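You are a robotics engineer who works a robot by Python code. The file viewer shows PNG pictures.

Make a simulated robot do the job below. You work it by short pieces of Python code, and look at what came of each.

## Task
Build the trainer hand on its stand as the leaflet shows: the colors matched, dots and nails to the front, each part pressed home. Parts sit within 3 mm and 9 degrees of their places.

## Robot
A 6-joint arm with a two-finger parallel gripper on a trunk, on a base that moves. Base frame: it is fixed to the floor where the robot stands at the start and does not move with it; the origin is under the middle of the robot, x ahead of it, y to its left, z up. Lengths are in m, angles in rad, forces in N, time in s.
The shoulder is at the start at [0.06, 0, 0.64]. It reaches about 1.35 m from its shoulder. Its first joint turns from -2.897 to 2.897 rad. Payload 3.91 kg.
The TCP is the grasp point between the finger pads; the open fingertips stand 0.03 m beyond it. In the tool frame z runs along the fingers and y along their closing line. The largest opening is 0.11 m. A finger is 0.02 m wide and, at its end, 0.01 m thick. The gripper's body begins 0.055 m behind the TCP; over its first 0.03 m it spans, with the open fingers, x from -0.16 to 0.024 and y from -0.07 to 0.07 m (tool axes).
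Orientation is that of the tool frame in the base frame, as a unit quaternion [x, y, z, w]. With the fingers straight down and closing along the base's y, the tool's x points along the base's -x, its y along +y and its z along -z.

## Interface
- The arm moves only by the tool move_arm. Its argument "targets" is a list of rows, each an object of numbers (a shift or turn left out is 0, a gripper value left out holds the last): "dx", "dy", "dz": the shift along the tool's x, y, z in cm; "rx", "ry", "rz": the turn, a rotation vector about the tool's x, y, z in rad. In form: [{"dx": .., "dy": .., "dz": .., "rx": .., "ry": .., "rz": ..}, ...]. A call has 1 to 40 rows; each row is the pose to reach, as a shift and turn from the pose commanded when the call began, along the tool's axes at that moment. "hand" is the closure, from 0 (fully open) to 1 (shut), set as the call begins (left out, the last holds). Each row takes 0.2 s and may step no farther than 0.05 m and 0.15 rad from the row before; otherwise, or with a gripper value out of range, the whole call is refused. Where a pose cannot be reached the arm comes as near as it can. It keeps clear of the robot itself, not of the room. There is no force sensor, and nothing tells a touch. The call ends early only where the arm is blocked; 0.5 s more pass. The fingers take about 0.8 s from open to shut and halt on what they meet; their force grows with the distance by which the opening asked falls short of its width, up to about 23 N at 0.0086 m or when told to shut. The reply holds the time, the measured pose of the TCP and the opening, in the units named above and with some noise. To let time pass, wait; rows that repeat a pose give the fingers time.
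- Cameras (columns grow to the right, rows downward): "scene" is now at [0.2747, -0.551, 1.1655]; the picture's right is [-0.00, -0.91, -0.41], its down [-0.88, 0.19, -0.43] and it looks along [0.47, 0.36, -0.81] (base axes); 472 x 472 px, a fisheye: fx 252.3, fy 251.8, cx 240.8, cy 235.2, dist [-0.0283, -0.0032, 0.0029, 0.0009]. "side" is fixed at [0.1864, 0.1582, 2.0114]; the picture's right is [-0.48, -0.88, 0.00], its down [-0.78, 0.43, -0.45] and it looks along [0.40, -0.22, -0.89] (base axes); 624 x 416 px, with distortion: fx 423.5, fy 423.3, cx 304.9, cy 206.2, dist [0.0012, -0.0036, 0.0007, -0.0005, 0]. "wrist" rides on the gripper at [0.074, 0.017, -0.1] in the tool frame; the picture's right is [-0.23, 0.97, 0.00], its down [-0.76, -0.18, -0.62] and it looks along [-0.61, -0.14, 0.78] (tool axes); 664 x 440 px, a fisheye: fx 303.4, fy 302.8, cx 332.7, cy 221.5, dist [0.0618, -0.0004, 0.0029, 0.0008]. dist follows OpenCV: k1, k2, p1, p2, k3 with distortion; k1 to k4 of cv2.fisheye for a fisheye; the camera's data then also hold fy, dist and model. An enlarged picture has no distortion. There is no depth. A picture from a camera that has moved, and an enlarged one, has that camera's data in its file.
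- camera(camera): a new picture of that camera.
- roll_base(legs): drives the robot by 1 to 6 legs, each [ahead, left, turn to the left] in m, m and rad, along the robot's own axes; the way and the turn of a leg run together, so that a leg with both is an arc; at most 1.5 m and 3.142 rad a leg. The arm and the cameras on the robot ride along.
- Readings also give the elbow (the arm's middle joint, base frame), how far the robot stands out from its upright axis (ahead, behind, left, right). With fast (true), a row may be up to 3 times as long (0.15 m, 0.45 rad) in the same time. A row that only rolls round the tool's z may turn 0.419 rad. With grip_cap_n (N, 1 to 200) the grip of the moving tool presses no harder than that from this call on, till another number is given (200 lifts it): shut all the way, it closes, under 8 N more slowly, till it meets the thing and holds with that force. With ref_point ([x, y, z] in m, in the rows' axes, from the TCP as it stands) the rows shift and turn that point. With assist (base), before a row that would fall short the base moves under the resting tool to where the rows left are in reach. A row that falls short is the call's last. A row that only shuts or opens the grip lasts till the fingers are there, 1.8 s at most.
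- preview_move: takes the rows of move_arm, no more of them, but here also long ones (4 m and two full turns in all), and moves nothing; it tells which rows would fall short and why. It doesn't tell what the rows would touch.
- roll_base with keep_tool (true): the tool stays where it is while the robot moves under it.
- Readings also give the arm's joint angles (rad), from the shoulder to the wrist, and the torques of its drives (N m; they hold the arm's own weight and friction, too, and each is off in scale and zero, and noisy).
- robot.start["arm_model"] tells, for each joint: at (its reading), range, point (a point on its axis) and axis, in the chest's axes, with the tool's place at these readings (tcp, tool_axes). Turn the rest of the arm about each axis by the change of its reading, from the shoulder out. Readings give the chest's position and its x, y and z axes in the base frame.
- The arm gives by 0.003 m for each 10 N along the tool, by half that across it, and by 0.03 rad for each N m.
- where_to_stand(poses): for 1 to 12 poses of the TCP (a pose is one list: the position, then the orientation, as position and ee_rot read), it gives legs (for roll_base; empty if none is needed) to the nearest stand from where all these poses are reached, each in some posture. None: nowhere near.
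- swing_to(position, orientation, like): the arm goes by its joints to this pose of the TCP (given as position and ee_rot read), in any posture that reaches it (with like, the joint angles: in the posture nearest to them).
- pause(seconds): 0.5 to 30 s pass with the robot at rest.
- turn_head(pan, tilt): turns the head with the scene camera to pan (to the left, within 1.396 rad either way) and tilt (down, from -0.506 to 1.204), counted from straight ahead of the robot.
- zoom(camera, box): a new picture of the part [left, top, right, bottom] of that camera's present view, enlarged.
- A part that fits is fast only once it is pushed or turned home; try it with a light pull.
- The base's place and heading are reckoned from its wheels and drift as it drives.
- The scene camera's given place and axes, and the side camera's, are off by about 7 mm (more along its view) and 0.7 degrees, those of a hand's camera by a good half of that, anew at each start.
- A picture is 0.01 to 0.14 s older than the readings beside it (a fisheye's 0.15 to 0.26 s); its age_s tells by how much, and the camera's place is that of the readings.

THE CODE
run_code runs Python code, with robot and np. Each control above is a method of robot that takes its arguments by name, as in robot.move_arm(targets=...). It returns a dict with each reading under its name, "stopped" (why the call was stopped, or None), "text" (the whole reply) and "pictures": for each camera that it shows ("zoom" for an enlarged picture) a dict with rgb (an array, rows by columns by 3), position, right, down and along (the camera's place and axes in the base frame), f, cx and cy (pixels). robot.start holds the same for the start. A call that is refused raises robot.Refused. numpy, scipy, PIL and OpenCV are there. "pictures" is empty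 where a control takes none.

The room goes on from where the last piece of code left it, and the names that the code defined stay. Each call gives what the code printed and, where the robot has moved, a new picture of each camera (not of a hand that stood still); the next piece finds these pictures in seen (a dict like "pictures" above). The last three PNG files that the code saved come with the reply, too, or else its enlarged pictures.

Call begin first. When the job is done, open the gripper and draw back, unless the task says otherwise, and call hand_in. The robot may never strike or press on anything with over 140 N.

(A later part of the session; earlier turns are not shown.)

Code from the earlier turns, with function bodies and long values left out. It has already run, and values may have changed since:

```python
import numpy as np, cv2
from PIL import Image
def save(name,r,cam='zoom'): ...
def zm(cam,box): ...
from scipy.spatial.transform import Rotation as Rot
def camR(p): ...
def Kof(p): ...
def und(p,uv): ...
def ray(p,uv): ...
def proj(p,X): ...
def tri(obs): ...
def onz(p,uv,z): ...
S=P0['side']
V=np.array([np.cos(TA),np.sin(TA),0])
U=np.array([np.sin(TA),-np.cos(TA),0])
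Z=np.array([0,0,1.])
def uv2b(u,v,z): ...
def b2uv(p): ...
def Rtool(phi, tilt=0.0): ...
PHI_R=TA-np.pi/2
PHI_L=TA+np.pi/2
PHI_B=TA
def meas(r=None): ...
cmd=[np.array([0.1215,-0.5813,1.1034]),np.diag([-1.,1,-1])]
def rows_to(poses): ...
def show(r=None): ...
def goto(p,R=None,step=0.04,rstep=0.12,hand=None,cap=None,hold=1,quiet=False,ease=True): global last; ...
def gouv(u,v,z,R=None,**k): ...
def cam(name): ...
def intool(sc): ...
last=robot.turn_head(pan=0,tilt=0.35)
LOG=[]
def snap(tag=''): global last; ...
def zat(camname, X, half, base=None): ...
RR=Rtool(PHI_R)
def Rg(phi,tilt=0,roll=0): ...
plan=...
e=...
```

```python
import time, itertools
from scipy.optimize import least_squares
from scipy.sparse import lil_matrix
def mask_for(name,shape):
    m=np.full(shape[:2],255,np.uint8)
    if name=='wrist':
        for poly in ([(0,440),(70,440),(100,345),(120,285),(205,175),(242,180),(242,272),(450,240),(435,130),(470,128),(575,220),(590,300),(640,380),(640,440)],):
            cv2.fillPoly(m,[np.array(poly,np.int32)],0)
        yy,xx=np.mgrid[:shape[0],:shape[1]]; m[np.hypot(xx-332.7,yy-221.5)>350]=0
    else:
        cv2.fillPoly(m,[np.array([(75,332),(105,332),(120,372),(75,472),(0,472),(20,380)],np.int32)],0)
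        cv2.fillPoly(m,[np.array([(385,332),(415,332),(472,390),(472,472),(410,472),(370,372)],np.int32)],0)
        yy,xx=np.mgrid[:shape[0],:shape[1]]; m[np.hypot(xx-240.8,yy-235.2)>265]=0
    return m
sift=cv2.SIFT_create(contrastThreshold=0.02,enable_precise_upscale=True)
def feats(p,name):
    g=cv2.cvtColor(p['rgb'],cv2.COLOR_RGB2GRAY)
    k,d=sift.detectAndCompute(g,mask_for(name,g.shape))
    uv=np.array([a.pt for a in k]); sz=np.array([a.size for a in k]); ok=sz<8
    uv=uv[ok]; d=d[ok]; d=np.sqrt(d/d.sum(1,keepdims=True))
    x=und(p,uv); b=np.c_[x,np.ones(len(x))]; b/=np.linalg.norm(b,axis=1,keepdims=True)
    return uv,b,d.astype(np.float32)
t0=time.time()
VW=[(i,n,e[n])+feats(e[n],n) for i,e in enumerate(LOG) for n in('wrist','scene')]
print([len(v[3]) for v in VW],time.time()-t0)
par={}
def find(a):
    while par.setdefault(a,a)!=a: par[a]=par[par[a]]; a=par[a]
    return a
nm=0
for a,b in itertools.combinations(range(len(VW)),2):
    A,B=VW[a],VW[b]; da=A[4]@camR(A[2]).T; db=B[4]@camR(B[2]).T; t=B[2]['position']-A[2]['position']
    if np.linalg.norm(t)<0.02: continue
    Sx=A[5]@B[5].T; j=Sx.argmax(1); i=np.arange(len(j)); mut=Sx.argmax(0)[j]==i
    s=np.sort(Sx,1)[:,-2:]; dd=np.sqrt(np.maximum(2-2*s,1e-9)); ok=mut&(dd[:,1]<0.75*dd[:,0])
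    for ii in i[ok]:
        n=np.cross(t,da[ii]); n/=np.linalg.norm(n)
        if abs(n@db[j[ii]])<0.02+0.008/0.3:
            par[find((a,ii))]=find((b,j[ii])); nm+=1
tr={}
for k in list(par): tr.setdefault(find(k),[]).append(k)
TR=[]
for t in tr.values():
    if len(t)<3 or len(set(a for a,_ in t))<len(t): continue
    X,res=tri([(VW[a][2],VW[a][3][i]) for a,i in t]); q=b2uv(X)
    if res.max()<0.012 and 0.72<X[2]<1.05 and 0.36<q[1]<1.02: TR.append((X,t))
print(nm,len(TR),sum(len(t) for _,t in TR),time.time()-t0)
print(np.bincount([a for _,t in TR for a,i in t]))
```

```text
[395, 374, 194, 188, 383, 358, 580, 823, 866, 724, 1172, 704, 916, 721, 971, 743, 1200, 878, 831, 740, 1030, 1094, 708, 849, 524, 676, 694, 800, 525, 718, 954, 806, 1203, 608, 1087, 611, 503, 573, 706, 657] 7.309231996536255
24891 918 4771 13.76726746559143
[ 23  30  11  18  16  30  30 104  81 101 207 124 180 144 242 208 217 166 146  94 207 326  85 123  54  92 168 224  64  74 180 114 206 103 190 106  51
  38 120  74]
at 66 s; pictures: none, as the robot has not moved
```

```python
import scipy.sparse as sp, scipy.sparse.linalg as spl
def T4(p,R):
    T=np.eye(4); T[:3,:3]=R; T[:3,3]=p; return T
def Tcam(p): return T4(p['position'],camR(p))
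def ex(d): return T4(d[:3],Rot.from_rotvec(d[3:]).as_matrix())
def lg(T): return np.r_[T[:3,3],Rot.from_matrix(T[:3,:3]).as_rotvec()]
inv=np.linalg.inv
def meanT(Ts): return T4(np.mean([T[:3,3] for T in Ts],0),Rot.from_matrix([T[:3,:3] for T in Ts]).mean().as_matrix())
Gs=meanT([inv(T4(*meas(e['r'])))@Tcam(e['scene']) for e in LOG]); Gw=meanT([inv(T4(*meas(e['r'])))@Tcam(e['wrist']) for e in LOG])
print(Gs,Gw,sep='\n')
def BA(prior,sp_=0.001,sr=0.003,iters=12):
    n=len(LOG); ov=np.array([a for _,t in TR for a,i in t]); ot=np.array([k for k,(_,t) in enumerate(TR) for _ in t])
    ob=np.array([VW[a][4][i] for _,t in TR for a,i in t]); oi=ov//2; oc=ov%2; f=np.where(oc==0,303.,252.)
    e1=np.cross([0,1.,0],ob); e1/=np.linalg.norm(e1,axis=1,keepdims=True); e2=np.cross(ob,e1)
    def res(D,Cc,X):
        Ts=np.array([prior[i]@ex(D[i])@G@ex(Cc[c]) for i in range(n) for c,G in enumerate((Gw,Gs))])[ov]
        q=np.einsum('nji,nj->ni',Ts[:,:3,:3],X[ot]-Ts[:,:3,3]); q/=np.linalg.norm(q,axis=1,keepdims=True)
        return np.c_[(q*e1).sum(1),(q*e2).sum(1)]*f[:,None]
    D=np.zeros((n,6)); Cc=np.zeros((2,6)); X=np.array([x for x,_ in TR]); m=len(ov); N=6*n+12+X.size
    for it in range(iters):
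        r0=res(D,Cc,X); rn=np.linalg.norm(r0,axis=1); c=max(0.4,3*0.6**it); w=1/np.sqrt(1+(rn/c)**2)/0.3
        rows=[];cols=[];vals=[]; h=1e-6
        def add(J,col):
            for a in range(2): rows.append(2*np.arange(m)+a); cols.append(col); vals.append(J[:,a]*w)
        for k in range(6):
            d=np.zeros(6); d[k]=h
            add((res(D+d,Cc,X)-r0)/h,6*oi+k); add((res(D,Cc+d,X)-r0)/h,6*n+6*oc+k)
        for k in range(3):
            d=np.zeros(3); d[k]=h; add((res(D,Cc,X+d)-r0)/h,6*n+12+3*ot+k)
        J=sp.csr_matrix((np.concatenate(vals),(np.concatenate(rows),np.concatenate(cols))),shape=(2*m,N))
        pw=np.r_[np.tile([1/sp_]*3+[1/sr]*3,n),np.tile([1/0.005]*3+[1/0.01]*3,2),np.zeros(X.size)]**2
        x=np.r_[D.ravel(),Cc.ravel(),X.ravel()]
        H=(J.T@J+sp.diags(pw+1)).tocsc(); dx=spl.spsolve(H,-(J.T@(r0*w[:,None]).ravel()+pw*x)); x=x+dx
        D=x[:6*n].reshape(n,6); Cc=x[6*n:6*n+12].reshape(2,6); X=x[6*n+12:].reshape(-1,3)
    print('median res',np.median(rn[oc==0]),np.median(rn[oc==1]))
    return D,Cc,X
priors=dict(scene=[Tcam(e['scene'])@inv(Gs) for e in LOG],cmd=[T4(*e['cmd']) for e in LOG],read=[T4(*meas(e['r'])) for e in LOG],wrist=[Tcam(e['wrist'])@inv(Gw) for e in LOG])
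SOL={}
for k,pr in priors.items():
    D,Cc,X=BA(pr); SOL[k]=(D,Cc,X); print(k,'rms',np.sqrt((D[3:]**2).mean(0))*1000,'\n',Cc*1000)
print((SOL['scene'][0]*1000).round(1))
```

```text
[[ 0.      0.9393  0.343  -0.0747]
 [-1.      0.0002 -0.0005  0.0001]
 [-0.0005 -0.343   0.9393 -0.0291]
 [ 0.      0.      0.      1.    ]]
[[-0.2273 -0.7616 -0.6069  0.0738]
 [ 0.9738 -0.1776 -0.1418  0.0181]
 [ 0.0003 -0.6233  0.782  -0.1017]
 [ 0.      0.      0.      1.    ]]
median res 0.19033330240441787 0.27200605545037115
scene rms [0.2001 0.171  0.2374 0.7478 0.7964 0.4498] 
 [[ 0.6922  1.686  -0.5942 -1.567   1.4261  1.4772]
 [-2.276   0.0979 -1.6413 -0.5096  7.1585 -2.9429]]
median res 0.19023676392312855 0.2726432187333824
cmd rms [0.4379 0.7944 0.7222 1.5292 1.3986 2.8293] 
 [[ 0.6966  1.512  -0.3882 -2.6847  1.1686  0.0907]
 [-2.3347 -0.2128 -1.5316  0.3494  8.7548 -3.3329]]
median res 0.18994272617040206 0.2702055186316244
read rms [0.537  0.529  0.6884 1.2945 1.0513 1.005 ] 
 [[ 0.6107  2.2625 -1.0904 -1.1442  1.6639  1.5937]
 [-2.2095  0.2692 -2.3233 -0.8496  6.8728 -3.1027]]
median res 0.1912873409719258 0.27176879795898734
wrist rms [0.4068 0.5143 0.7377 1.1257 0.9445 1.072 ] 
 [[ 1.33    1.654  -1.401  -1.4104  2.0782  0.5715]
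 [-3.1931  0.7318 -2.0795 -0.6848  7.5628 -3.974 ]]
[[-0.3  0.2  0.1  1.5  0.6  0.8]
 [ 0.4  0.1 -0.6  1.7 -0.2  1.8]
 [ 0.  -0.3 -1.  -0.1  0.6  1.1]
 [-0.2 -0.1 -0.  -0.1  0.5 -0.2]
 [-0.2 -0.1  0.2 -0.8 -0.3 -0.5]
 [ 0.1  0.1  0.1 -0.2 -0.6 -0.2]
 [-0.1 -0.   0.1 -0.5 -0.3 -0.7]
 [ 0.1  0.   0.1 -0.3 -0.8 -0.4]
 [-0.3 -0.   0.  -0.6  0.5 -0.9]
 [ 0.   0.   0.1  0.2 -0.9 -0.2]
 [ 0.2 -0.2 -0.  -0.9 -0.6 -0.6]
 [-0.3 -0.1 -0.   0.1  0.  -0.3]
 [-0.2 -0.   0.1 -0.1  0.7 -0.2]
 [ 0.1  0.2  0.1  0.2  0.1 -0.5]
 [ 0.  -0.3  0.2 -0.5  0.2 -0.6]
 [-0.   0.2  0.2 -0.1  0.4 -0. ]
 [-0.1 -0.   0.6  0.4  1.9  0.6]
 [-0.1 -0.2 -0.2 -2.   0.6  0.3]
 [ 0.5  0.   0.4  0.9 -1.5  0.3]
 [ 0.2  0.4 -0.5  1.5 -1.  -0.1]]
at 66 s; pictures: none, as the robot has not moved
```

```python
for s1,s2 in((0.0003,0.001),(0.0001,0.0002),(0.00002,0.00005)):
    D,Cc,X=BA(priors['scene'],s1,s2); print(np.sqrt((D[3:]**2).mean(0))*1000,'\n',Cc*1000)
    if s1==0.0001: CAL=Cc.copy(); XS=X.copy()
Xw=Gw@ex(CAL[0]); Xs=Gs@ex(CAL[1]); print(Xw,Xs,sep='\n')
print(np.histogram(XS[:,2],bins=np.arange(0.73,0.77,0.002)))
```

```text
median res 0.1913785006401864 0.2711878177920694
[0.1043 0.0947 0.1234 0.3924 0.3563 0.3344] 
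 [[ 0.6919  1.8361 -0.7631 -1.3514  1.3852  2.1235]
 [-2.2291  0.1191 -1.8246 -0.6215  6.6187 -2.5781]]
median res 0.19616888778185743 0.26955730837239056
[0.0551 0.0523 0.0501 0.079  0.0801 0.0901] 
 [[ 0.6097  1.5886 -0.6505 -1.5019  1.8238  1.9853]
 [-2.2533  0.1279 -1.6013 -0.4247  6.5884 -3.0409]]
median res 0.20622182923891885 0.2832608694667368
[0.0091 0.0075 0.0067 0.0169 0.0114 0.0158] 
 [[ 0.5703  1.4345 -0.5862 -1.5664  2.0105  1.9523]
 [-2.2919  0.1162 -1.4621 -0.3417  6.6365 -3.2412]]
[[-0.2277 -0.7602 -0.6085  0.0728]
 [ 0.9737 -0.1793 -0.1403  0.0185]
 [-0.0024 -0.6244  0.7811 -0.1032]
 [ 0.      0.      0.      1.    ]]
[[-0.0051  0.9392  0.3434 -0.0752]
 [-1.     -0.0028 -0.0071  0.0024]
 [-0.0057 -0.3434  0.9392 -0.0307]
 [ 0.      0.      0.      1.    ]]
(array([ 1,  0,  0,  1,  0,  1,  1,  0,  1,  1,  0,  2,  6,  4,  3, 18, 22, 21, 21, 12]), array([0.73 , 0.732, 0.734, 0.736, 0.738, 0.74 , 0.742, 0.744, 0.746, 0.748, 0.75 , 0.752, 0.754, 0.756, 0.758, 0.76 , 0.762, 0.764, 0.766, 0.768,
       0.77 ]))
at 66 s; pictures: none, as the robot has not moved
```

```python
from PIL import ImageDraw
HEAD={'G':Gs.copy()}
def setpose(p,T):
    q=dict(p); q['position']=T[:3,3].copy(); q['right'],q['down'],q['along']=T[:3,0].copy(),T[:3,1].copy(),T[:3,2].copy(); return q
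class View:
    def __init__(s,e=None):
        s.raw={n:(e[n] if e else cam(n)) for n in('scene','wrist')}
        s.T=Tcam(s.raw['scene'])@inv(HEAD['G'])
        s.C={'scene':Tcam(s.raw['scene'])@ex(CAL[1]),'wrist':s.T@Xw}
        s.p={n:setpose(s.raw[n],s.C[n]) for n in s.C}; s.cmd=(cmd[0].copy(),cmd[1].copy())
        s.pos=s.T[:3,3].copy(); s.R=s.T[:3,:3].copy()
    def z(s,n,X,half):
        c=proj(s.p[n],X)[0]; H,Wd=s.p[n]['rgb'].shape[:2]
        x0=int(round(min(max(c[0]-half,0),Wd-2*half))); y0=int(round(min(max(c[1]-half,0),H-2*half)))
        q=zm(n,[x0,y0,x0+2*half,y0+2*half])
        return setpose(q,s.C[n]@inv(Tcam(s.raw[n]))@Tcam(q))
    def zs(s,n,X,size):
        d=np.linalg.norm(np.array(X)-s.C[n][:3,3]); return s.z(n,X,max(20,int(size/2/d*s.p[n]['f'])))
    def tool(s,X): return (np.array(X)-s.pos)@s.R
    def base(s,x): return s.pos+np.array(x)@s.R.T
def settle(t=0.5):
    global last
    last=robot.pause(seconds=t); return View()
v=settle()
print(b2uv(v.pos))
for uv in[(372,100),(400,108),(440,128),(468,147)]: print(b2uv(onz(v.p['scene'],uv,0.0)),b2uv(onz(v.p['scene'],uv,0.08)))
for uv in[(0,228),(60,200),(150,165),(210,152)]: print(b2uv(onz(v.p['wrist'],uv,0.0)))
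for uv in[(480,330),(492,355),(515,395)]: print(b2uv(onz(S,uv,0.0)))
gouv(0.40,0.50,0.96,RR)
v1=settle(); RK=uv2b(0.43,0.51,0.79)
v1.a=v1.zs('scene',RK,0.22); v1.b=v1.zs('wrist',RK,0.2)
print({k:x for k,x in v1.a.items() if k!='rgb'})
```

```text
[0.3201 0.5186 1.0021]
[ 0.6627 -0.069   0.    ] [ 0.642  -0.0233  0.08  ]
[ 0.6584 -0.2328  0.    ] [ 0.638  -0.1744  0.08  ]
[ 0.619  -0.5256  0.    ] [ 0.6016 -0.4445  0.08  ]
[ 0.5684 -0.8039  0.    ] [ 0.555  -0.7013  0.08  ]
[ 0.6214 -2.0033  0.    ]
[ 0.6098 -1.1147  0.    ]
[ 0.6061 -0.3857  0.    ]
[ 0.6333 -0.0737  0.    ]
[0.6365 0.3957 0.    ]
[0.6566 0.2821 0.    ]
[0.7033 0.1098 0.    ]
t=68.2 uvz [0.399  0.4997 0.9622] err(mm uvz) [-0.9931 -0.3438  2.2   ] rot err [-0.0028  0.0005  0.0008] gap 0.1101 stopped None
{'position': array([ 0.2905, -0.6267,  0.9935]), 'right': array([-0.9313,  0.3641,  0.0067]), 'down': array([0.3442, 0.8742, 0.3425]), 'along': array([ 0.1188,  0.3213, -0.9395]), 'f': 325.8, 'cx': 265.8, 'cy': 309.5, 'age_s': 0.234}
at 69 s; pictures: scene, wrist, side, 126_zoom.png, 127_zoom.png
```

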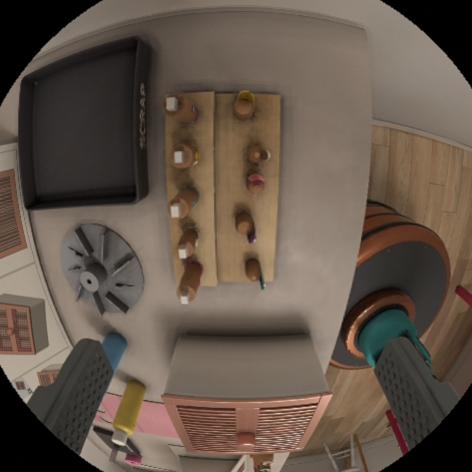

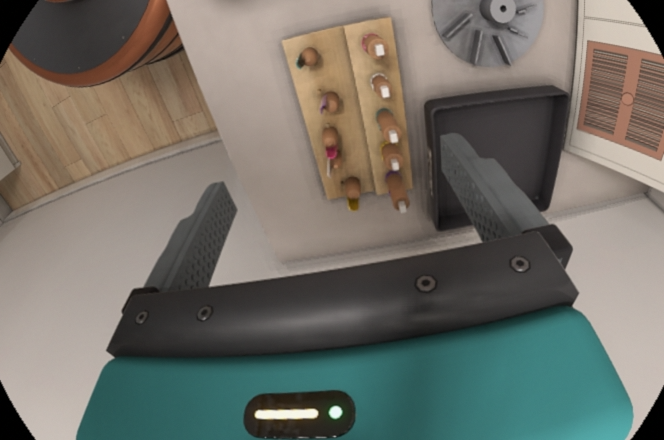

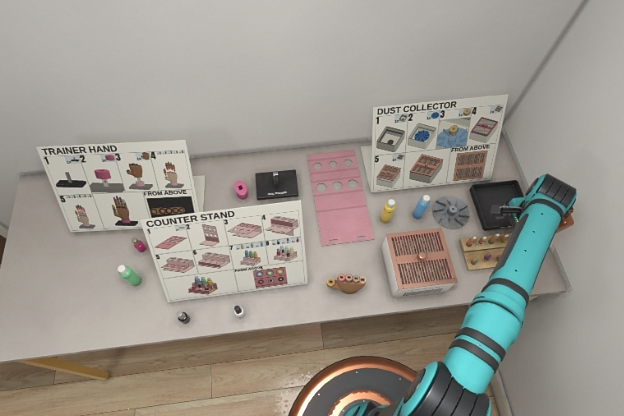

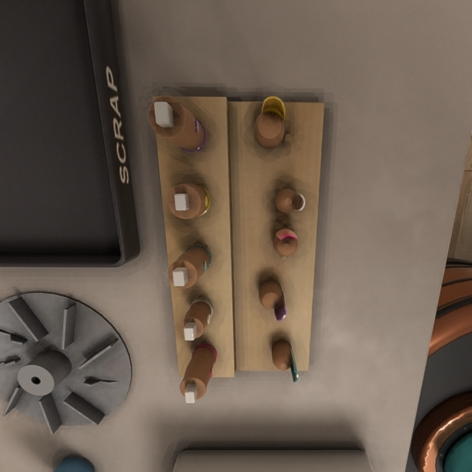

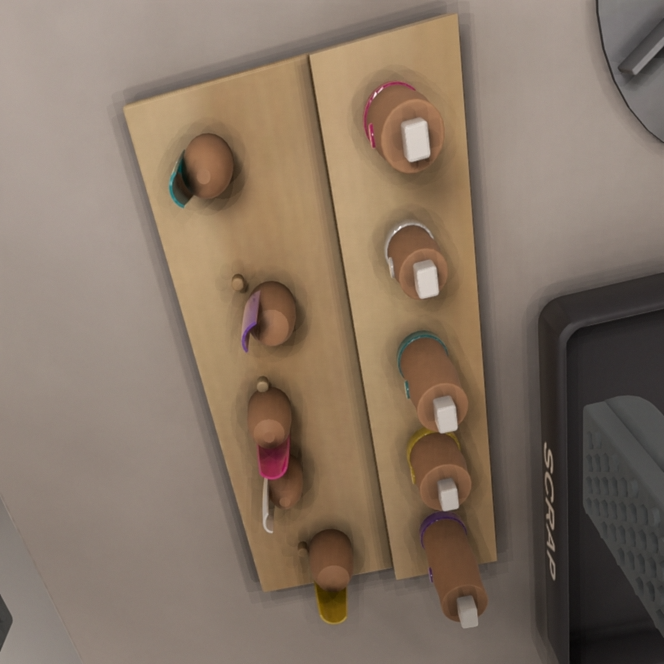

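```python
def T2(a,pa,b,pb,name=''):
    X,res=tri([(a,pa),(b,pb)]); print(name,(b2uv(X)*1000).round(1),(res*1000).round(2)); return X
a,b=v1.a,v1.b
FP={}
FP['pink']=T2(a,(190,396.5),b,(415.5,140.5),'pink')
FP['white']=T2(a,(189.5,331.5),b,(427,281),'white')
FP['teal']=T2(a,(179,279),b,(446,417),'teal')
FP['yellow']=T2(a,(181,202),b,(448,497),'yellow')
FP['purple']=T2(a,(162.5,113),b,(468.5,615),'purple')
T2(a,(309,370),b,(124,105),'rack FL'); T2(a,(323,102),b,(262,590),'rack FR'); T2(a,(234,377),b,(309,55),'step L'); T2(a,(226,97),b,(395,579),'step R'); T2(a,(180,377),b,(457,14),'rack BL')
T2(a,(35.5,380),v1.p['wrist'],(501.5,8.5),'fan')
T2(v1.p['scene'],(365,28),v1.p['wrist'],(273,268),'table corner')
T2(v1.p['scene'],(164,399),v.p['scene'],(177,315),'box corner'); T2(v1.p['scene'],(332,395),v.p['scene'],(357,312),'box corner')
v1.c=v1.zs('wrist',uv2b(0.40,0.485,0.785),0.10)
v1.d=v1.zs('scene',uv2b(0.48,0.485,0.785),0.10)
```

```text
pink [361.9 544.4 831.5] [0.44 0.44]
white [398.3 544.6 819.7] [0.58 0.58]
teal [433.4 544.2 833.8] [0.52 0.52]
yellow [469.7 544.1 816.8] [0.43 0.43]
purple [505.9 544.3 836.4] [0.53 0.53]
rack FL [342.  465.9 767.4] [1.06 1.06]
rack FR [525.7 465.4 766.8] [0.17 0.17]
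step L [342.2 523.7 778.3] [0.4 0.4]
step R [525.2 522.9 778.6] [0.25 0.25]
rack BL [342.4 565.1 778.6] [0.88 0.88]
fan [344.9 666.6 787. ] [0.3 0.3]
table corner [623.2 364.9 765.8] [6.54 6.54]
box corner [260.  573.7 864. ] [0.54 0.54]
box corner [253.1 407.1 857.8] [0.66 0.66]
at 69 s; pictures: 129_zoom.png, 130_zoom.png
```

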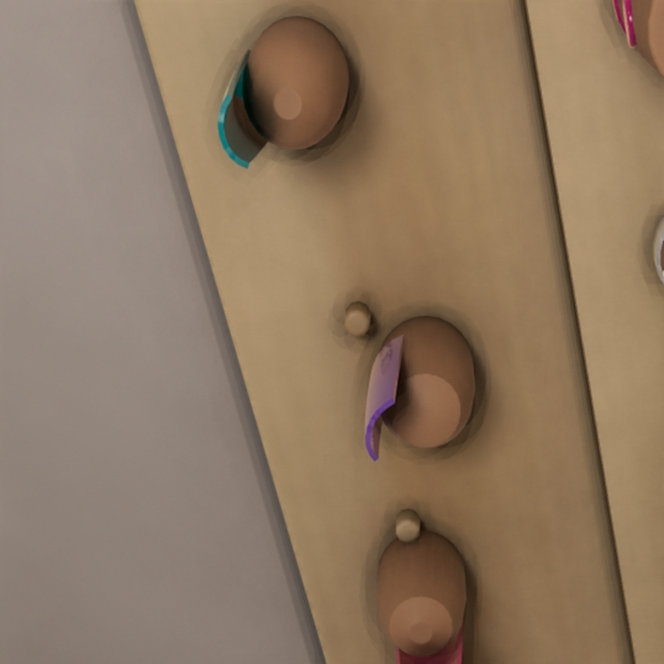

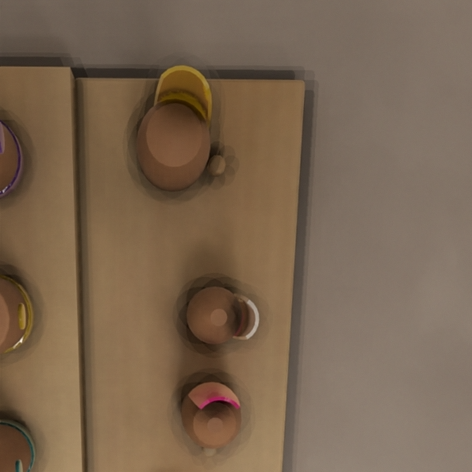

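```python
def rays(p,uv):
    x=und(p,uv); d=np.c_[x,np.ones(len(x))]@camR(p).T; return d/np.linalg.norm(d,axis=1,keepdims=True)
def chk(zp,pl):
    H,Wd=zp['rgb'].shape[:2]; g=np.stack(np.meshgrid(np.arange(Wd),np.arange(H)),-1).reshape(-1,2).astype(float)
    m=proj(pl,zp['position']+rays(zp,g)).reshape(H,Wd,2).astype(np.float32)
    w=cv2.remap(cv2.cvtColor(pl['rgb'],cv2.COLOR_RGB2GRAY).astype(np.float32),m[...,0],m[...,1],cv2.INTER_CUBIC)
    k=zp['f']/pl['f']; zz=cv2.GaussianBlur(cv2.cvtColor(zp['rgb'],cv2.COLOR_RGB2GRAY).astype(np.float32),(0,0),0.5*k)
    M=np.eye(2,3,dtype=np.float32); cc,M=cv2.findTransformECC(zz,w,M,cv2.MOTION_AFFINE,(3,100,1e-6))
    c=np.array([Wd/2,H/2,1]); print('k %.2f'%k,'cc %.3f'%cc,'shift zoom px',M@c-c[:2],M[:,:2].ravel())
chk(v1.a,v1.p['scene']); chk(v1.d,v1.p['scene']); chk(v1.b,v1.p['wrist']); chk(v1.c,v1.p['wrist'])
for n in ('pink','purple'):
    o1,d1=ray(a,{'pink':(190,396.5),'purple':(162.5,113)}[n]); print(v1.tool(o1+d1*((FP[n]-o1)@d1))-v1.tool(FP[n]))
```

```text
k 1.29 cc 0.993 shift zoom px [-0.5118 -0.4227] [ 1.0008 -0.0007  0.0001  1.0016]
k 3.09 cc 0.952 shift zoom px [-0.8203 -2.3628] [ 1.0037 -0.0018 -0.0043  1.0068]
k 2.69 cc 0.987 shift zoom px [-1.5629 -1.2372] [ 1.0035 -0.0007 -0.      1.0018]
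k 5.47 cc 0.957 shift zoom px [-3.8419  0.2718] [ 0.996   0.0008 -0.0191  1.0066]
[ 0.0001 -0.0004  0.0001]
[ 0.0001 -0.0005  0.0002]
at 69 s; pictures: none, as the robot has not moved
```

```python
def half(p):
    if not p.get('fixed'):
        p['cx']-=0.5; p['cy']-=0.5; p['fixed']=True
    return p
def cam(name): return half(dict(robot.camera(camera=name)['pictures'][name]))
for e in LOG: half(e['scene']); half(e['wrist'])
def rebear(v_):
    x=und(v_[2],v_[3]); b=np.c_[x,np.ones(len(x))]; b/=np.linalg.norm(b,axis=1,keepdims=True); return v_[:4]+(b,)+v_[5:]
VW=[rebear(x) for x in VW]
D,Cc,X=BA(priors['scene'],0.00005,0.0001); print(Cc*1000)
oldC={k:x.copy() for k,x in v1.C.items()}
CAL=Cc.copy(); Xw=Gw@ex(CAL[0]); Xs=Gs@ex(CAL[1])
v1n=View({k:half(x) for k,x in v1.raw.items()})
a=setpose(v1.a,v1n.C['scene']@inv(oldC['scene'])@Tcam(v1.a)); b=setpose(v1.b,v1n.C['wrist']@inv(oldC['wrist'])@Tcam(v1.b))
FP['pink']=T2(a,(190,396.5),b,(415.5,140.5),'pink')
FP['white']=T2(a,(189.5,331.5),b,(427,281),'white')
FP['teal']=T2(a,(179,279),b,(446,417),'teal')
FP['yellow']=T2(a,(181,202),b,(448,497),'yellow')
FP['purple']=T2(a,(162.5,113),b,(468.5,615),'purple')
T2(a,(309,370),b,(124,105),'rack FL'); T2(a,(323,102),b,(262,590),'rack FR'); T2(a,(234,377),b,(309,55),'step L'); T2(a,(226,97),b,(395,579),'step R'); T2(a,(180,377),b,(457,14),'rack BL')
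gouv(0.30,0.50,1.0,RR,quiet=True)
gouv(0.03,0.46,1.0,RR,quiet=True)
gouv(-0.01,0.46,0.97,RR)
v2=settle(); PL=uv2b(-0.035,0.46,0.85)
v2.a=v2.zs('scene',PL,0.14); v2.b=v2.zs('wrist',PL,0.14)
```

```text
median res 0.20045157643610823 0.2869360777112538
[[ 0.3545  1.2133 -0.6111 -0.4929  0.8179  2.0096]
 [-2.4237 -0.0851 -1.5303  1.3213  4.7607 -3.1146]]
pink [361.6 544.7 830.1] [0.07 0.07]
white [398.2 544.9 818.2] [0.04 0.04]
teal [433.5 544.5 832.3] [0.02 0.02]
yellow [470.1 544.4 815.1] [0.15 0.15]
purple [506.6 544.6 834.7] [0.06 0.06]
rack FL [341.4 465.7 765.1] [0.55 0.55]
rack FR [527.  464.9 763.3] [0.67 0.67]
step L [341.7 523.9 776.3] [0.15 0.15]
step R [526.3 523.1 775.8] [0.37 0.37]
rack BL [342.  565.6 776.8] [0.3 0.3]
t=74.3 uvz [-0.0111  0.4589  0.9699] err(mm uvz) [-1.0804 -1.1159 -0.1   ] rot err [-0.     -0.      0.0008] gap 0.1101 stopped None
at 75 s; pictures: scene, wrist, side, 137_zoom.png, 138_zoom.png
```

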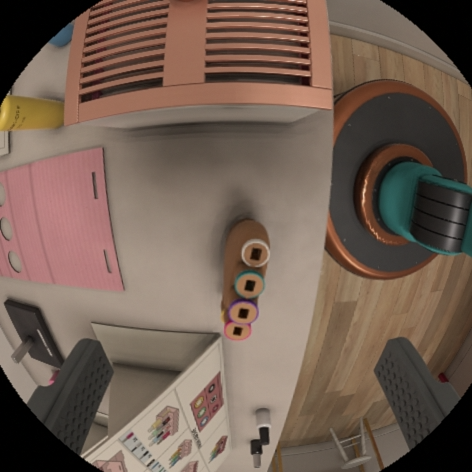

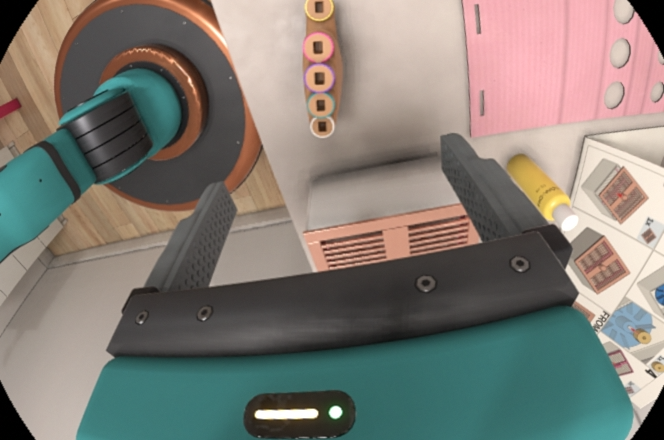

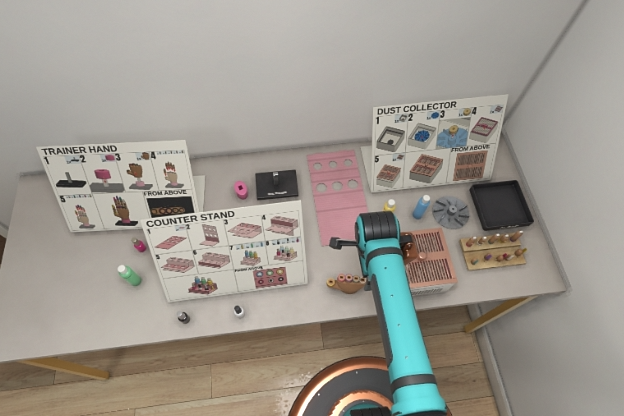

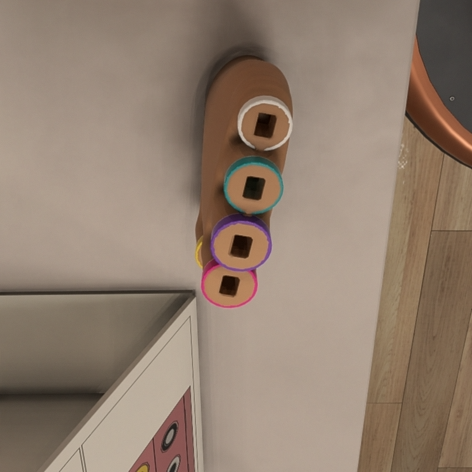

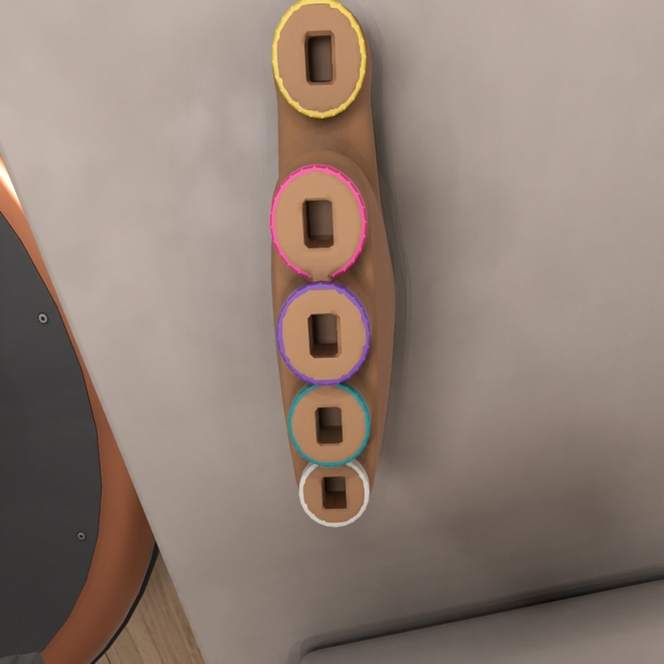

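```python
a,b=v2.a,v2.b
PS={}
PS['white']=T2(a,(265.5,125),b,(334,493),'white')
PS['teal']=T2(a,(254,188),b,(329.5,425.5),'teal')
PS['purple']=T2(a,(241.5,246.5),b,(324.5,335),'purple')
PS['pink']=T2(a,(229.5,286),b,(318.5,223),'pink')
T2(a,(195,291),v2.p['scene'],(222,335),'same')
print(b2uv(onz(b,(305,655),0.76)))
gouv(-0.07,0.44,1.02,RR)
v3=settle(); PL=uv2b(-0.05,0.46,0.84)
v3.a=v3.zs('scene',PL,0.14); v3.b=v3.zs('wrist',PL,0.14)
```

```text
white [ -3.7 450.4 850.8] [0.15 0.15]
teal [-22.9 454.3 859. ] [0.25 0.25]
purple [-43.2 458.5 863.1] [0.35 0.35]
pink [-63.5 462.5 859.1] [0.27 0.27]
same [  63.9  461.4 1001.3] [0. 0.]
[0.0934 0.4106 0.76  ]
t=76.2 uvz [-0.0698  0.4399  1.0209] err(mm uvz) [ 0.1894 -0.1246  0.9   ] rot err [-0.0028  0.0005  0.0008] gap 0.1101 stopped None
at 77 s; pictures: scene, wrist, side, 144_zoom.png, 145_zoom.png
```

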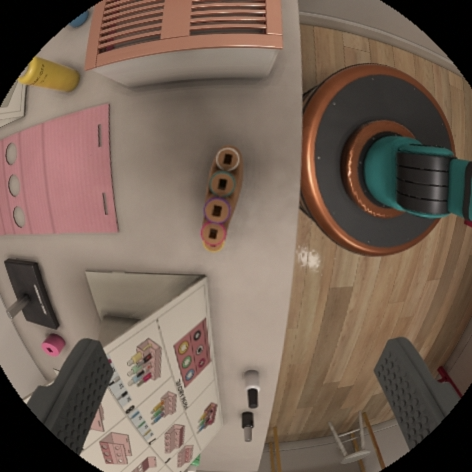

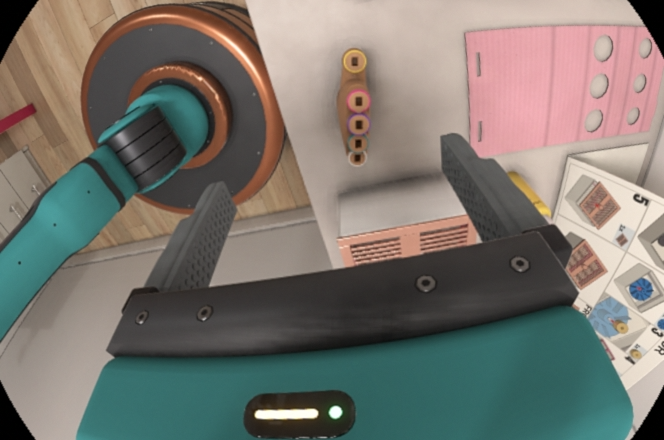

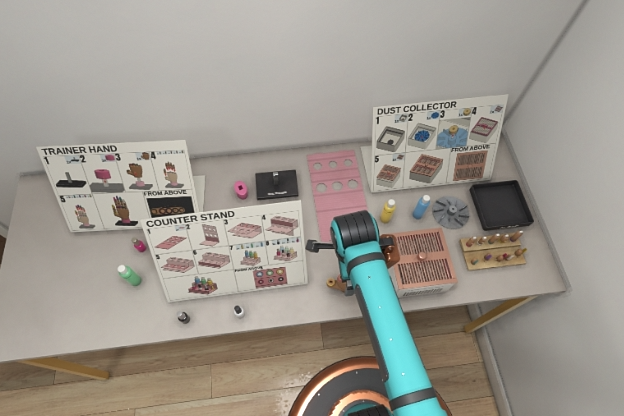

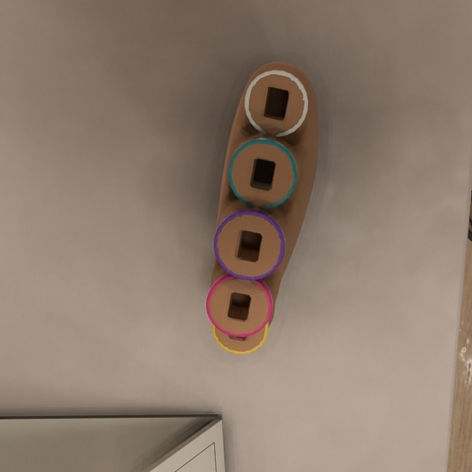

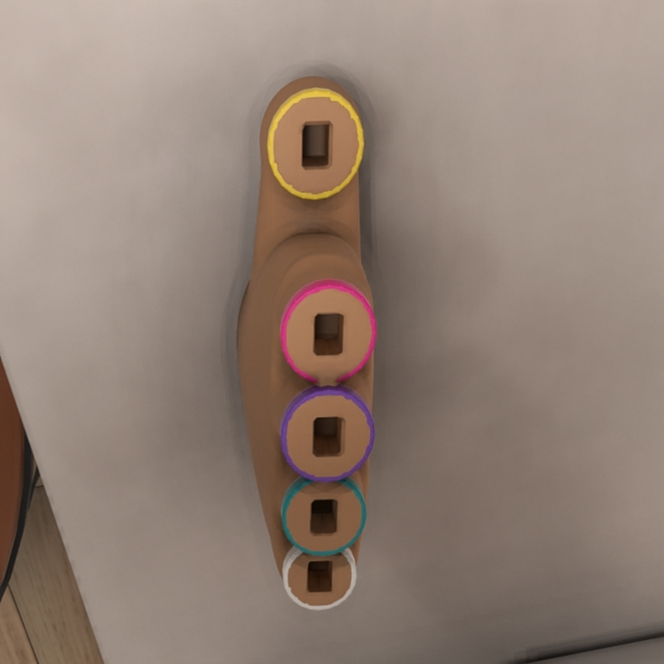

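```python
def TN(obs,name=''):
    X,res=tri(obs); print(name,(b2uv(X)*1000).round(1),(res*1000).round(2)); return X
PS['white']=TN([(v2.a,(265.5,125)),(v2.b,(334,493)),(v3.a,(276.5,103)),(v3.b,(319.5,576.5))],'white')
PS['teal']=TN([(v2.a,(254,188)),(v2.b,(329.5,425.5)),(v3.a,(263,174)),(v3.b,(323.5,516))],'teal')
PS['purple']=TN([(v2.a,(241.5,246.5)),(v2.b,(324.5,335)),(v3.a,(250,245.5)),(v3.b,(328,436))],'purple')
PS['pink']=TN([(v2.a,(229.5,286)),(v2.b,(318.5,223)),(v3.a,(239.5,306)),(v3.b,(328.5,334))],'pink')
PS['yellow']=TN([(v2.b,(319.5,57)),(v3.b,(316,145))],'yellow')
TN([(v2.a,(195,291)),(v3.a,(221,416))],'leaflet foot')
TN([(v2.p['scene'],(92,324)),(v3.p['scene'],(86,272))],'leaflet base back')
TN([(v2.p['wrist'],(472,137)),(v3.p['wrist'],(480,156)),(v3.p['scene'],(109,104))],'pink card')
gouv(-0.05,0.46,1.12,RR,quiet=True)
gouv(-0.10,0.80,1.12,RR,quiet=True)
v4=settle()
gouv(-0.22,0.84,1.05,RR,quiet=True)
gouv(-0.245,0.84,0.93,RR)
v5=settle(); ST=uv2b(-0.228,0.84,0.80)
v5.a=v5.zs('scene',ST,0.17); v5.b=v5.zs('wrist',ST,0.17)
```

```text
white [ -3.6 450.4 850.8] [0.16 0.15 0.09 0.02]
teal [-22.9 454.3 858.9] [0.22 0.29 0.12 0.03]
purple [-43.1 458.4 863. ] [0.33 0.41 0.3  0.15]
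pink [-63.4 462.5 859.1] [0.26 0.33 0.23 0.1 ]
yellow [-90.5 468.1 809.6] [0.15 0.15]
leaflet foot [-157.1  484.2  759. ] [0.12 0.12]
leaflet base back [-159.8  673.   763.5] [0.13 0.13]
pink card [ 76.9 613.6 753.2] [4.56 8.64 5.01]
t=85.4 uvz [-0.2462  0.8381  0.929 ] err(mm uvz) [-1.1722 -1.8977 -1.    ] rot err [-0.0011  0.0017 -0.002 ] gap 0.1101 stopped None
at 86 s; pictures: scene, wrist, side, 157_zoom.png, 158_zoom.png
```

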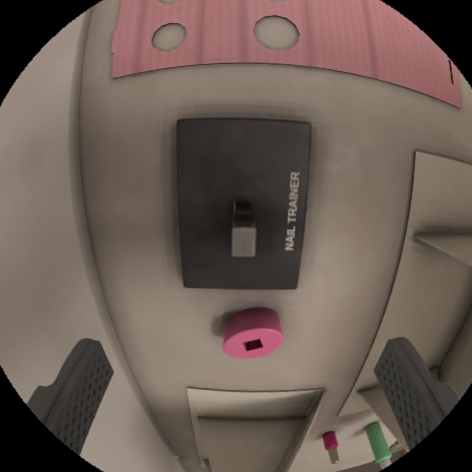

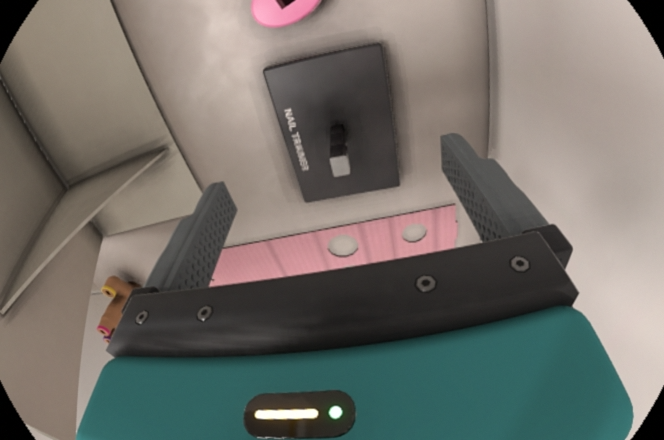

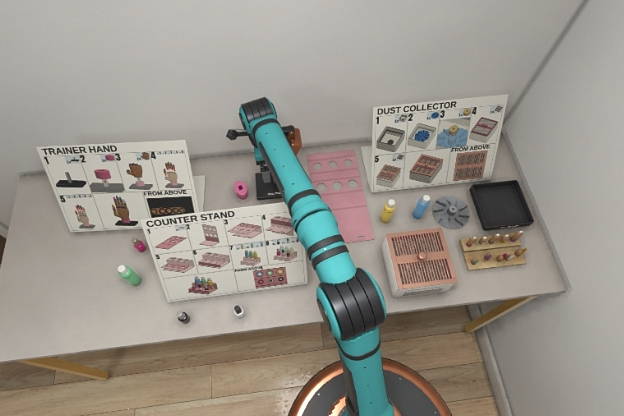

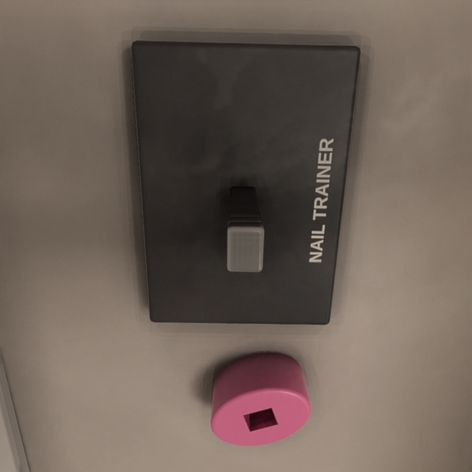

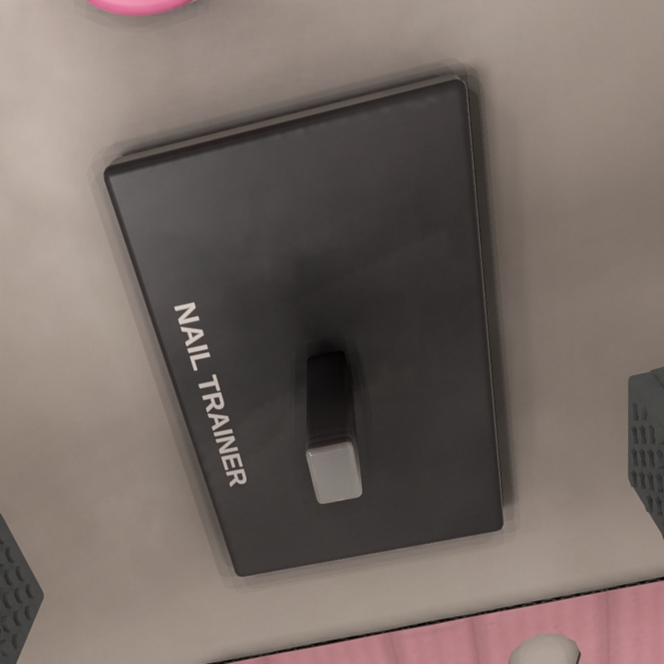

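```python
def ortho(p,c,z,size,n=500,grid=0.005,gain=1.0,marks=(),ang=0.):
    # plan view on plane z, centred at (u,v)=c; right=+u, up=+v
    s=(np.arange(n)-(n-1)/2)*size/n; aa,bb=np.meshgrid(s,-s)
    uu=c[0]+aa*np.cos(ang)-bb*np.sin(ang); vv=c[1]+aa*np.sin(ang)+bb*np.cos(ang)
    X=uu.reshape(-1,1)*U+vv.reshape(-1,1)*V+z*Z
    m=proj(p,X).reshape(n,n,2).astype(np.float32)
    im=cv2.remap(p['rgb'],m[...,0],m[...,1],cv2.INTER_CUBIC); im=np.clip(im*float(gain),0,255).astype(np.uint8)
    if grid:
        ov=im.copy()
        for k in range(-int(size/2/grid),int(size/2/grid)+1):
            x=int(round((n-1)/2+k*grid/size*n)); col=(0,255,0) if k==0 else (255,255,255)
            cv2.line(ov,(x,0),(x,n),col,1); cv2.line(ov,(0,x),(n,x),col,1)
        im=cv2.addWeighted(im,0.72,ov,0.28,0)
    return im
def out(name,*ims,cols=None):
    h=max(i.shape[0] for i in ims); ims=[np.pad(i,((0,h-i.shape[0]),(0,4),(0,0))) for i in ims]
    if cols: 
        rws=[np.hstack(ims[k:k+cols]) for k in range(0,len(ims),cols)]; w=max(x.shape[1] for x in rws)
        im=np.vstack([np.pad(x,((0,4),(0,w-x.shape[1]),(0,0))) for x in rws])
    else: im=np.hstack(ims)
    Image.fromarray(im).save(name)
a,b=v5.a,v5.b
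POST=TN([(a,(245,249)),(b,(333.5,473))],'post top')
TN([(a,(314,258)),(b,(187,309))],'N'); TN([(a,(132,41)),(b,(503,529))],'BR'); TN([(a,(360,46)),(b,(236,576))],'FR'); TN([(a,(329,324)),(b,(104,174))],'FL')
e=LOG[1]; v_=View(e); 
zw=setpose(e['zw'],v_.C['wrist']@inv(Tcam(e['wrist']))@Tcam(e['zw']))
CUF=TN([(a,(261,420)),(zw,(245.5,80.5))],'cuff')
v5.c=v5.zs('wrist',POST,0.04); v5.d=v5.zs('scene',POST,0.04); v5.e=v5.zs('scene',CUF,0.08)
q=b2uv(POST); q2=b2uv(CUF)
out('o1.png',ortho(v5.c,q,q[2],0.03),ortho(v5.d,q,q[2],0.03,gain=1.4),ortho(zw,q2,q2[2],0.07),ortho(v5.e,q2,q2[2],0.07),cols=2)
out('o2.png',v4.p['scene']['rgb'],v4.p['wrist']['rgb'])
```

```text
post top [-217.5  837.8  840.5] [0.02 0.02]
N [-247.5  800.7  776.7] [0.08 0.08]
BR [-147.1  886.1  775.2] [0.07 0.07]
FR [-148.4  786.7  773.7] [0.36 0.36]
FL [-287.1  789.9  776.4] [0.21 0.21]
cuff [-338.1  827.4  793.4] [0.38 0.38]
at 86 s; pictures: o1.png, o2.png
```

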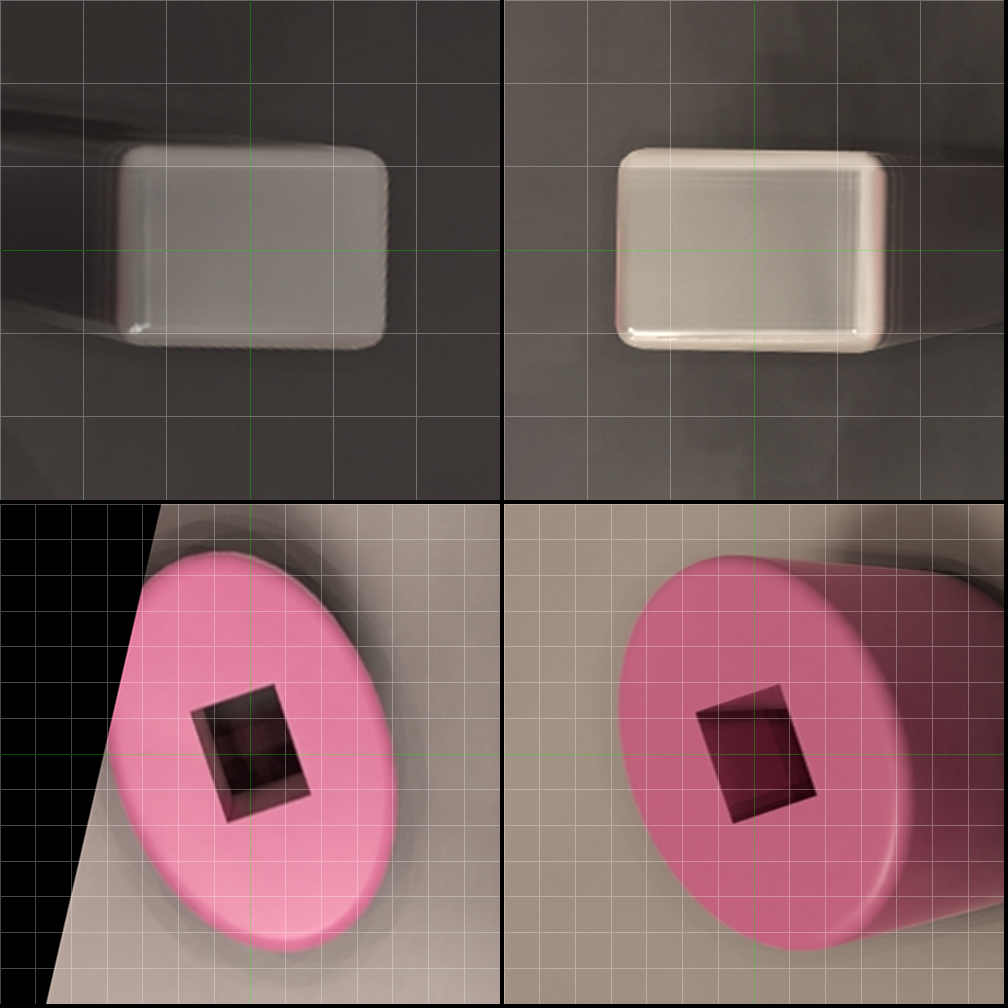

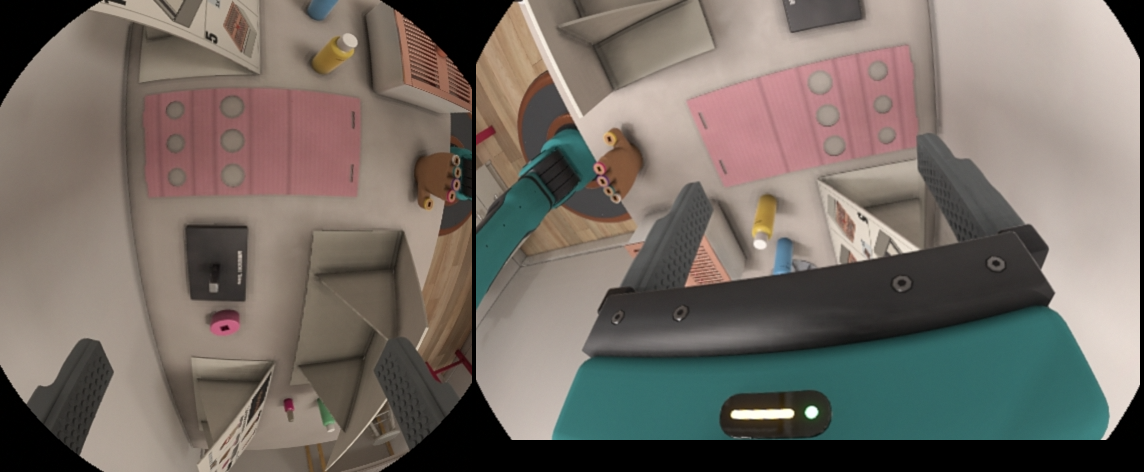

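```python
gouv(-0.245,0.84,1.15,RR,quiet=True)
gouv(-0.20,0.70,1.17,RR,quiet=True); w1=settle()
gouv(-0.35,0.66,1.17,Rtool(PHI_B),quiet=True); w2=settle()
gouv(-0.62,0.66,1.17,Rtool(PHI_B,0.15)); w3=settle()
L1=w3.zs('wrist',uv2b(-0.66,0.80,0.9),0.5)
out('o1.png',np.rot90(L1['rgb'],2))
out('o2.png',w1.p['scene']['rgb'],w1.p['wrist']['rgb'],w2.p['scene']['rgb'],w2.p['wrist']['rgb'],cols=2)
```

```text
t=98.3 uvz [-0.6214  0.6605  1.1711] err(mm uvz) [-1.4316  0.5287  1.1   ] rot err [-0.0004 -0.0028  0.0004] gap 0.1101 stopped None
at 99 s; pictures: scene, wrist, side, o1.png, o2.png
```

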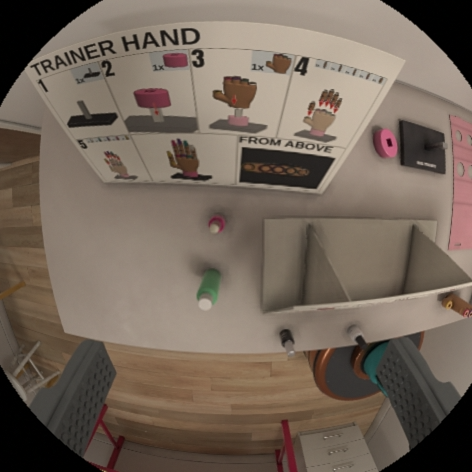

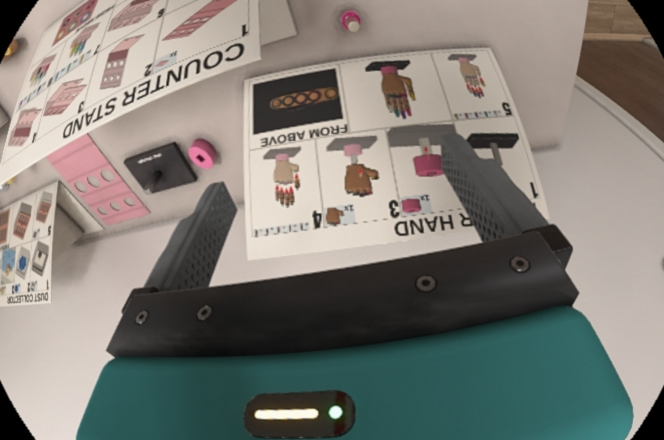

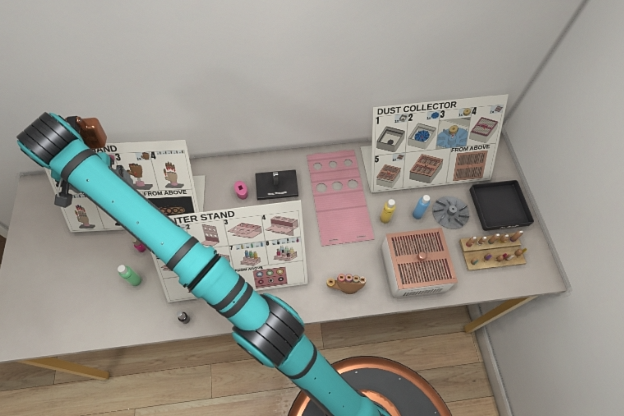

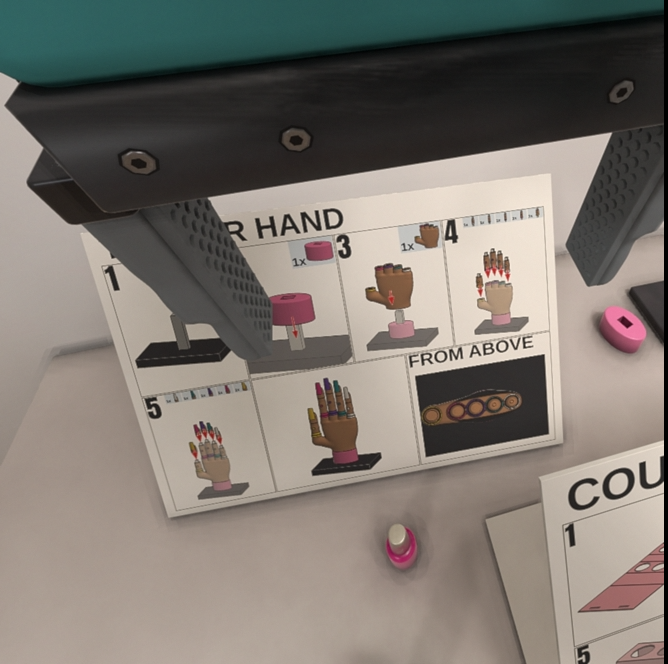

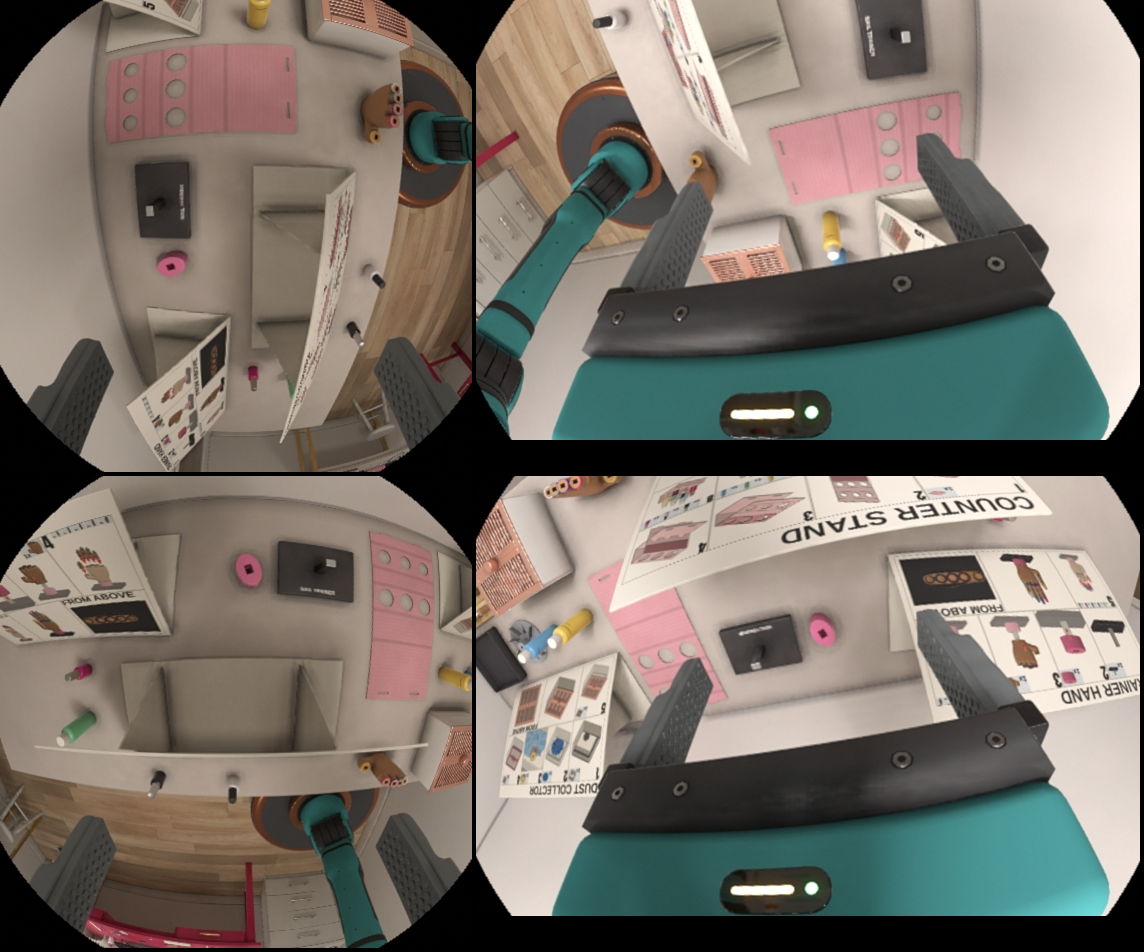

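```python
CS_R=TN([(w1.p['wrist'],(750-476,165)),(w2.p['wrist'],(610-476,611-476)),(w2.p['scene'],(428,745-476)),(w1.p['scene'],(326,194))],'cs top right')
CS_L=TN([(w2.p['wrist'],(1053-476,514-476)),(w2.p['scene'],(35,746-476)),(w1.p['scene'],(280,443))],'cs top left')
TN([(w3.p['wrist'],(247,260)),(w3.p['scene'],(405,60)),(w1.p['scene'],(127,406))],'th top right')
TN([(w3.p['wrist'],(244,80)),(w3.p['scene'],(326,193)),(w1.p['scene'],(231,316))],'th bottom right')
TN([(w2.p['scene'],(297,664-476)),(w1.p['scene'],(257,208))],'fin foot')
AM=robot.start['arm_model']
def zb(n,box): return zm(n,box)['rgb']
out('o1.png',np.rot90(zb('wrist',[345,50,445,150]),2),np.rot90(zb('wrist',[245,55,350,160]),2))
out('o2.png',zb('scene',[100,45,200,145]),zb('scene',[190,45,290,145]),zb('scene',[280,50,390,160]))
```

```text
cs top right [-157.8  634.2 1024.5] [0.75 0.92 1.21 1.43]
cs top left [-577.4  628.5 1025.2] [1.9  1.89 0.52]
th top right [-462.1  867.1 1025.4] [0.28 0.41 0.57]
th bottom right [-468.7  718.2  769.6] [4.08 4.51 1.45]
fin foot [-240.8  663.3  735.2] [2.55 2.55]
at 99 s; pictures: o1.png, o2.png
```

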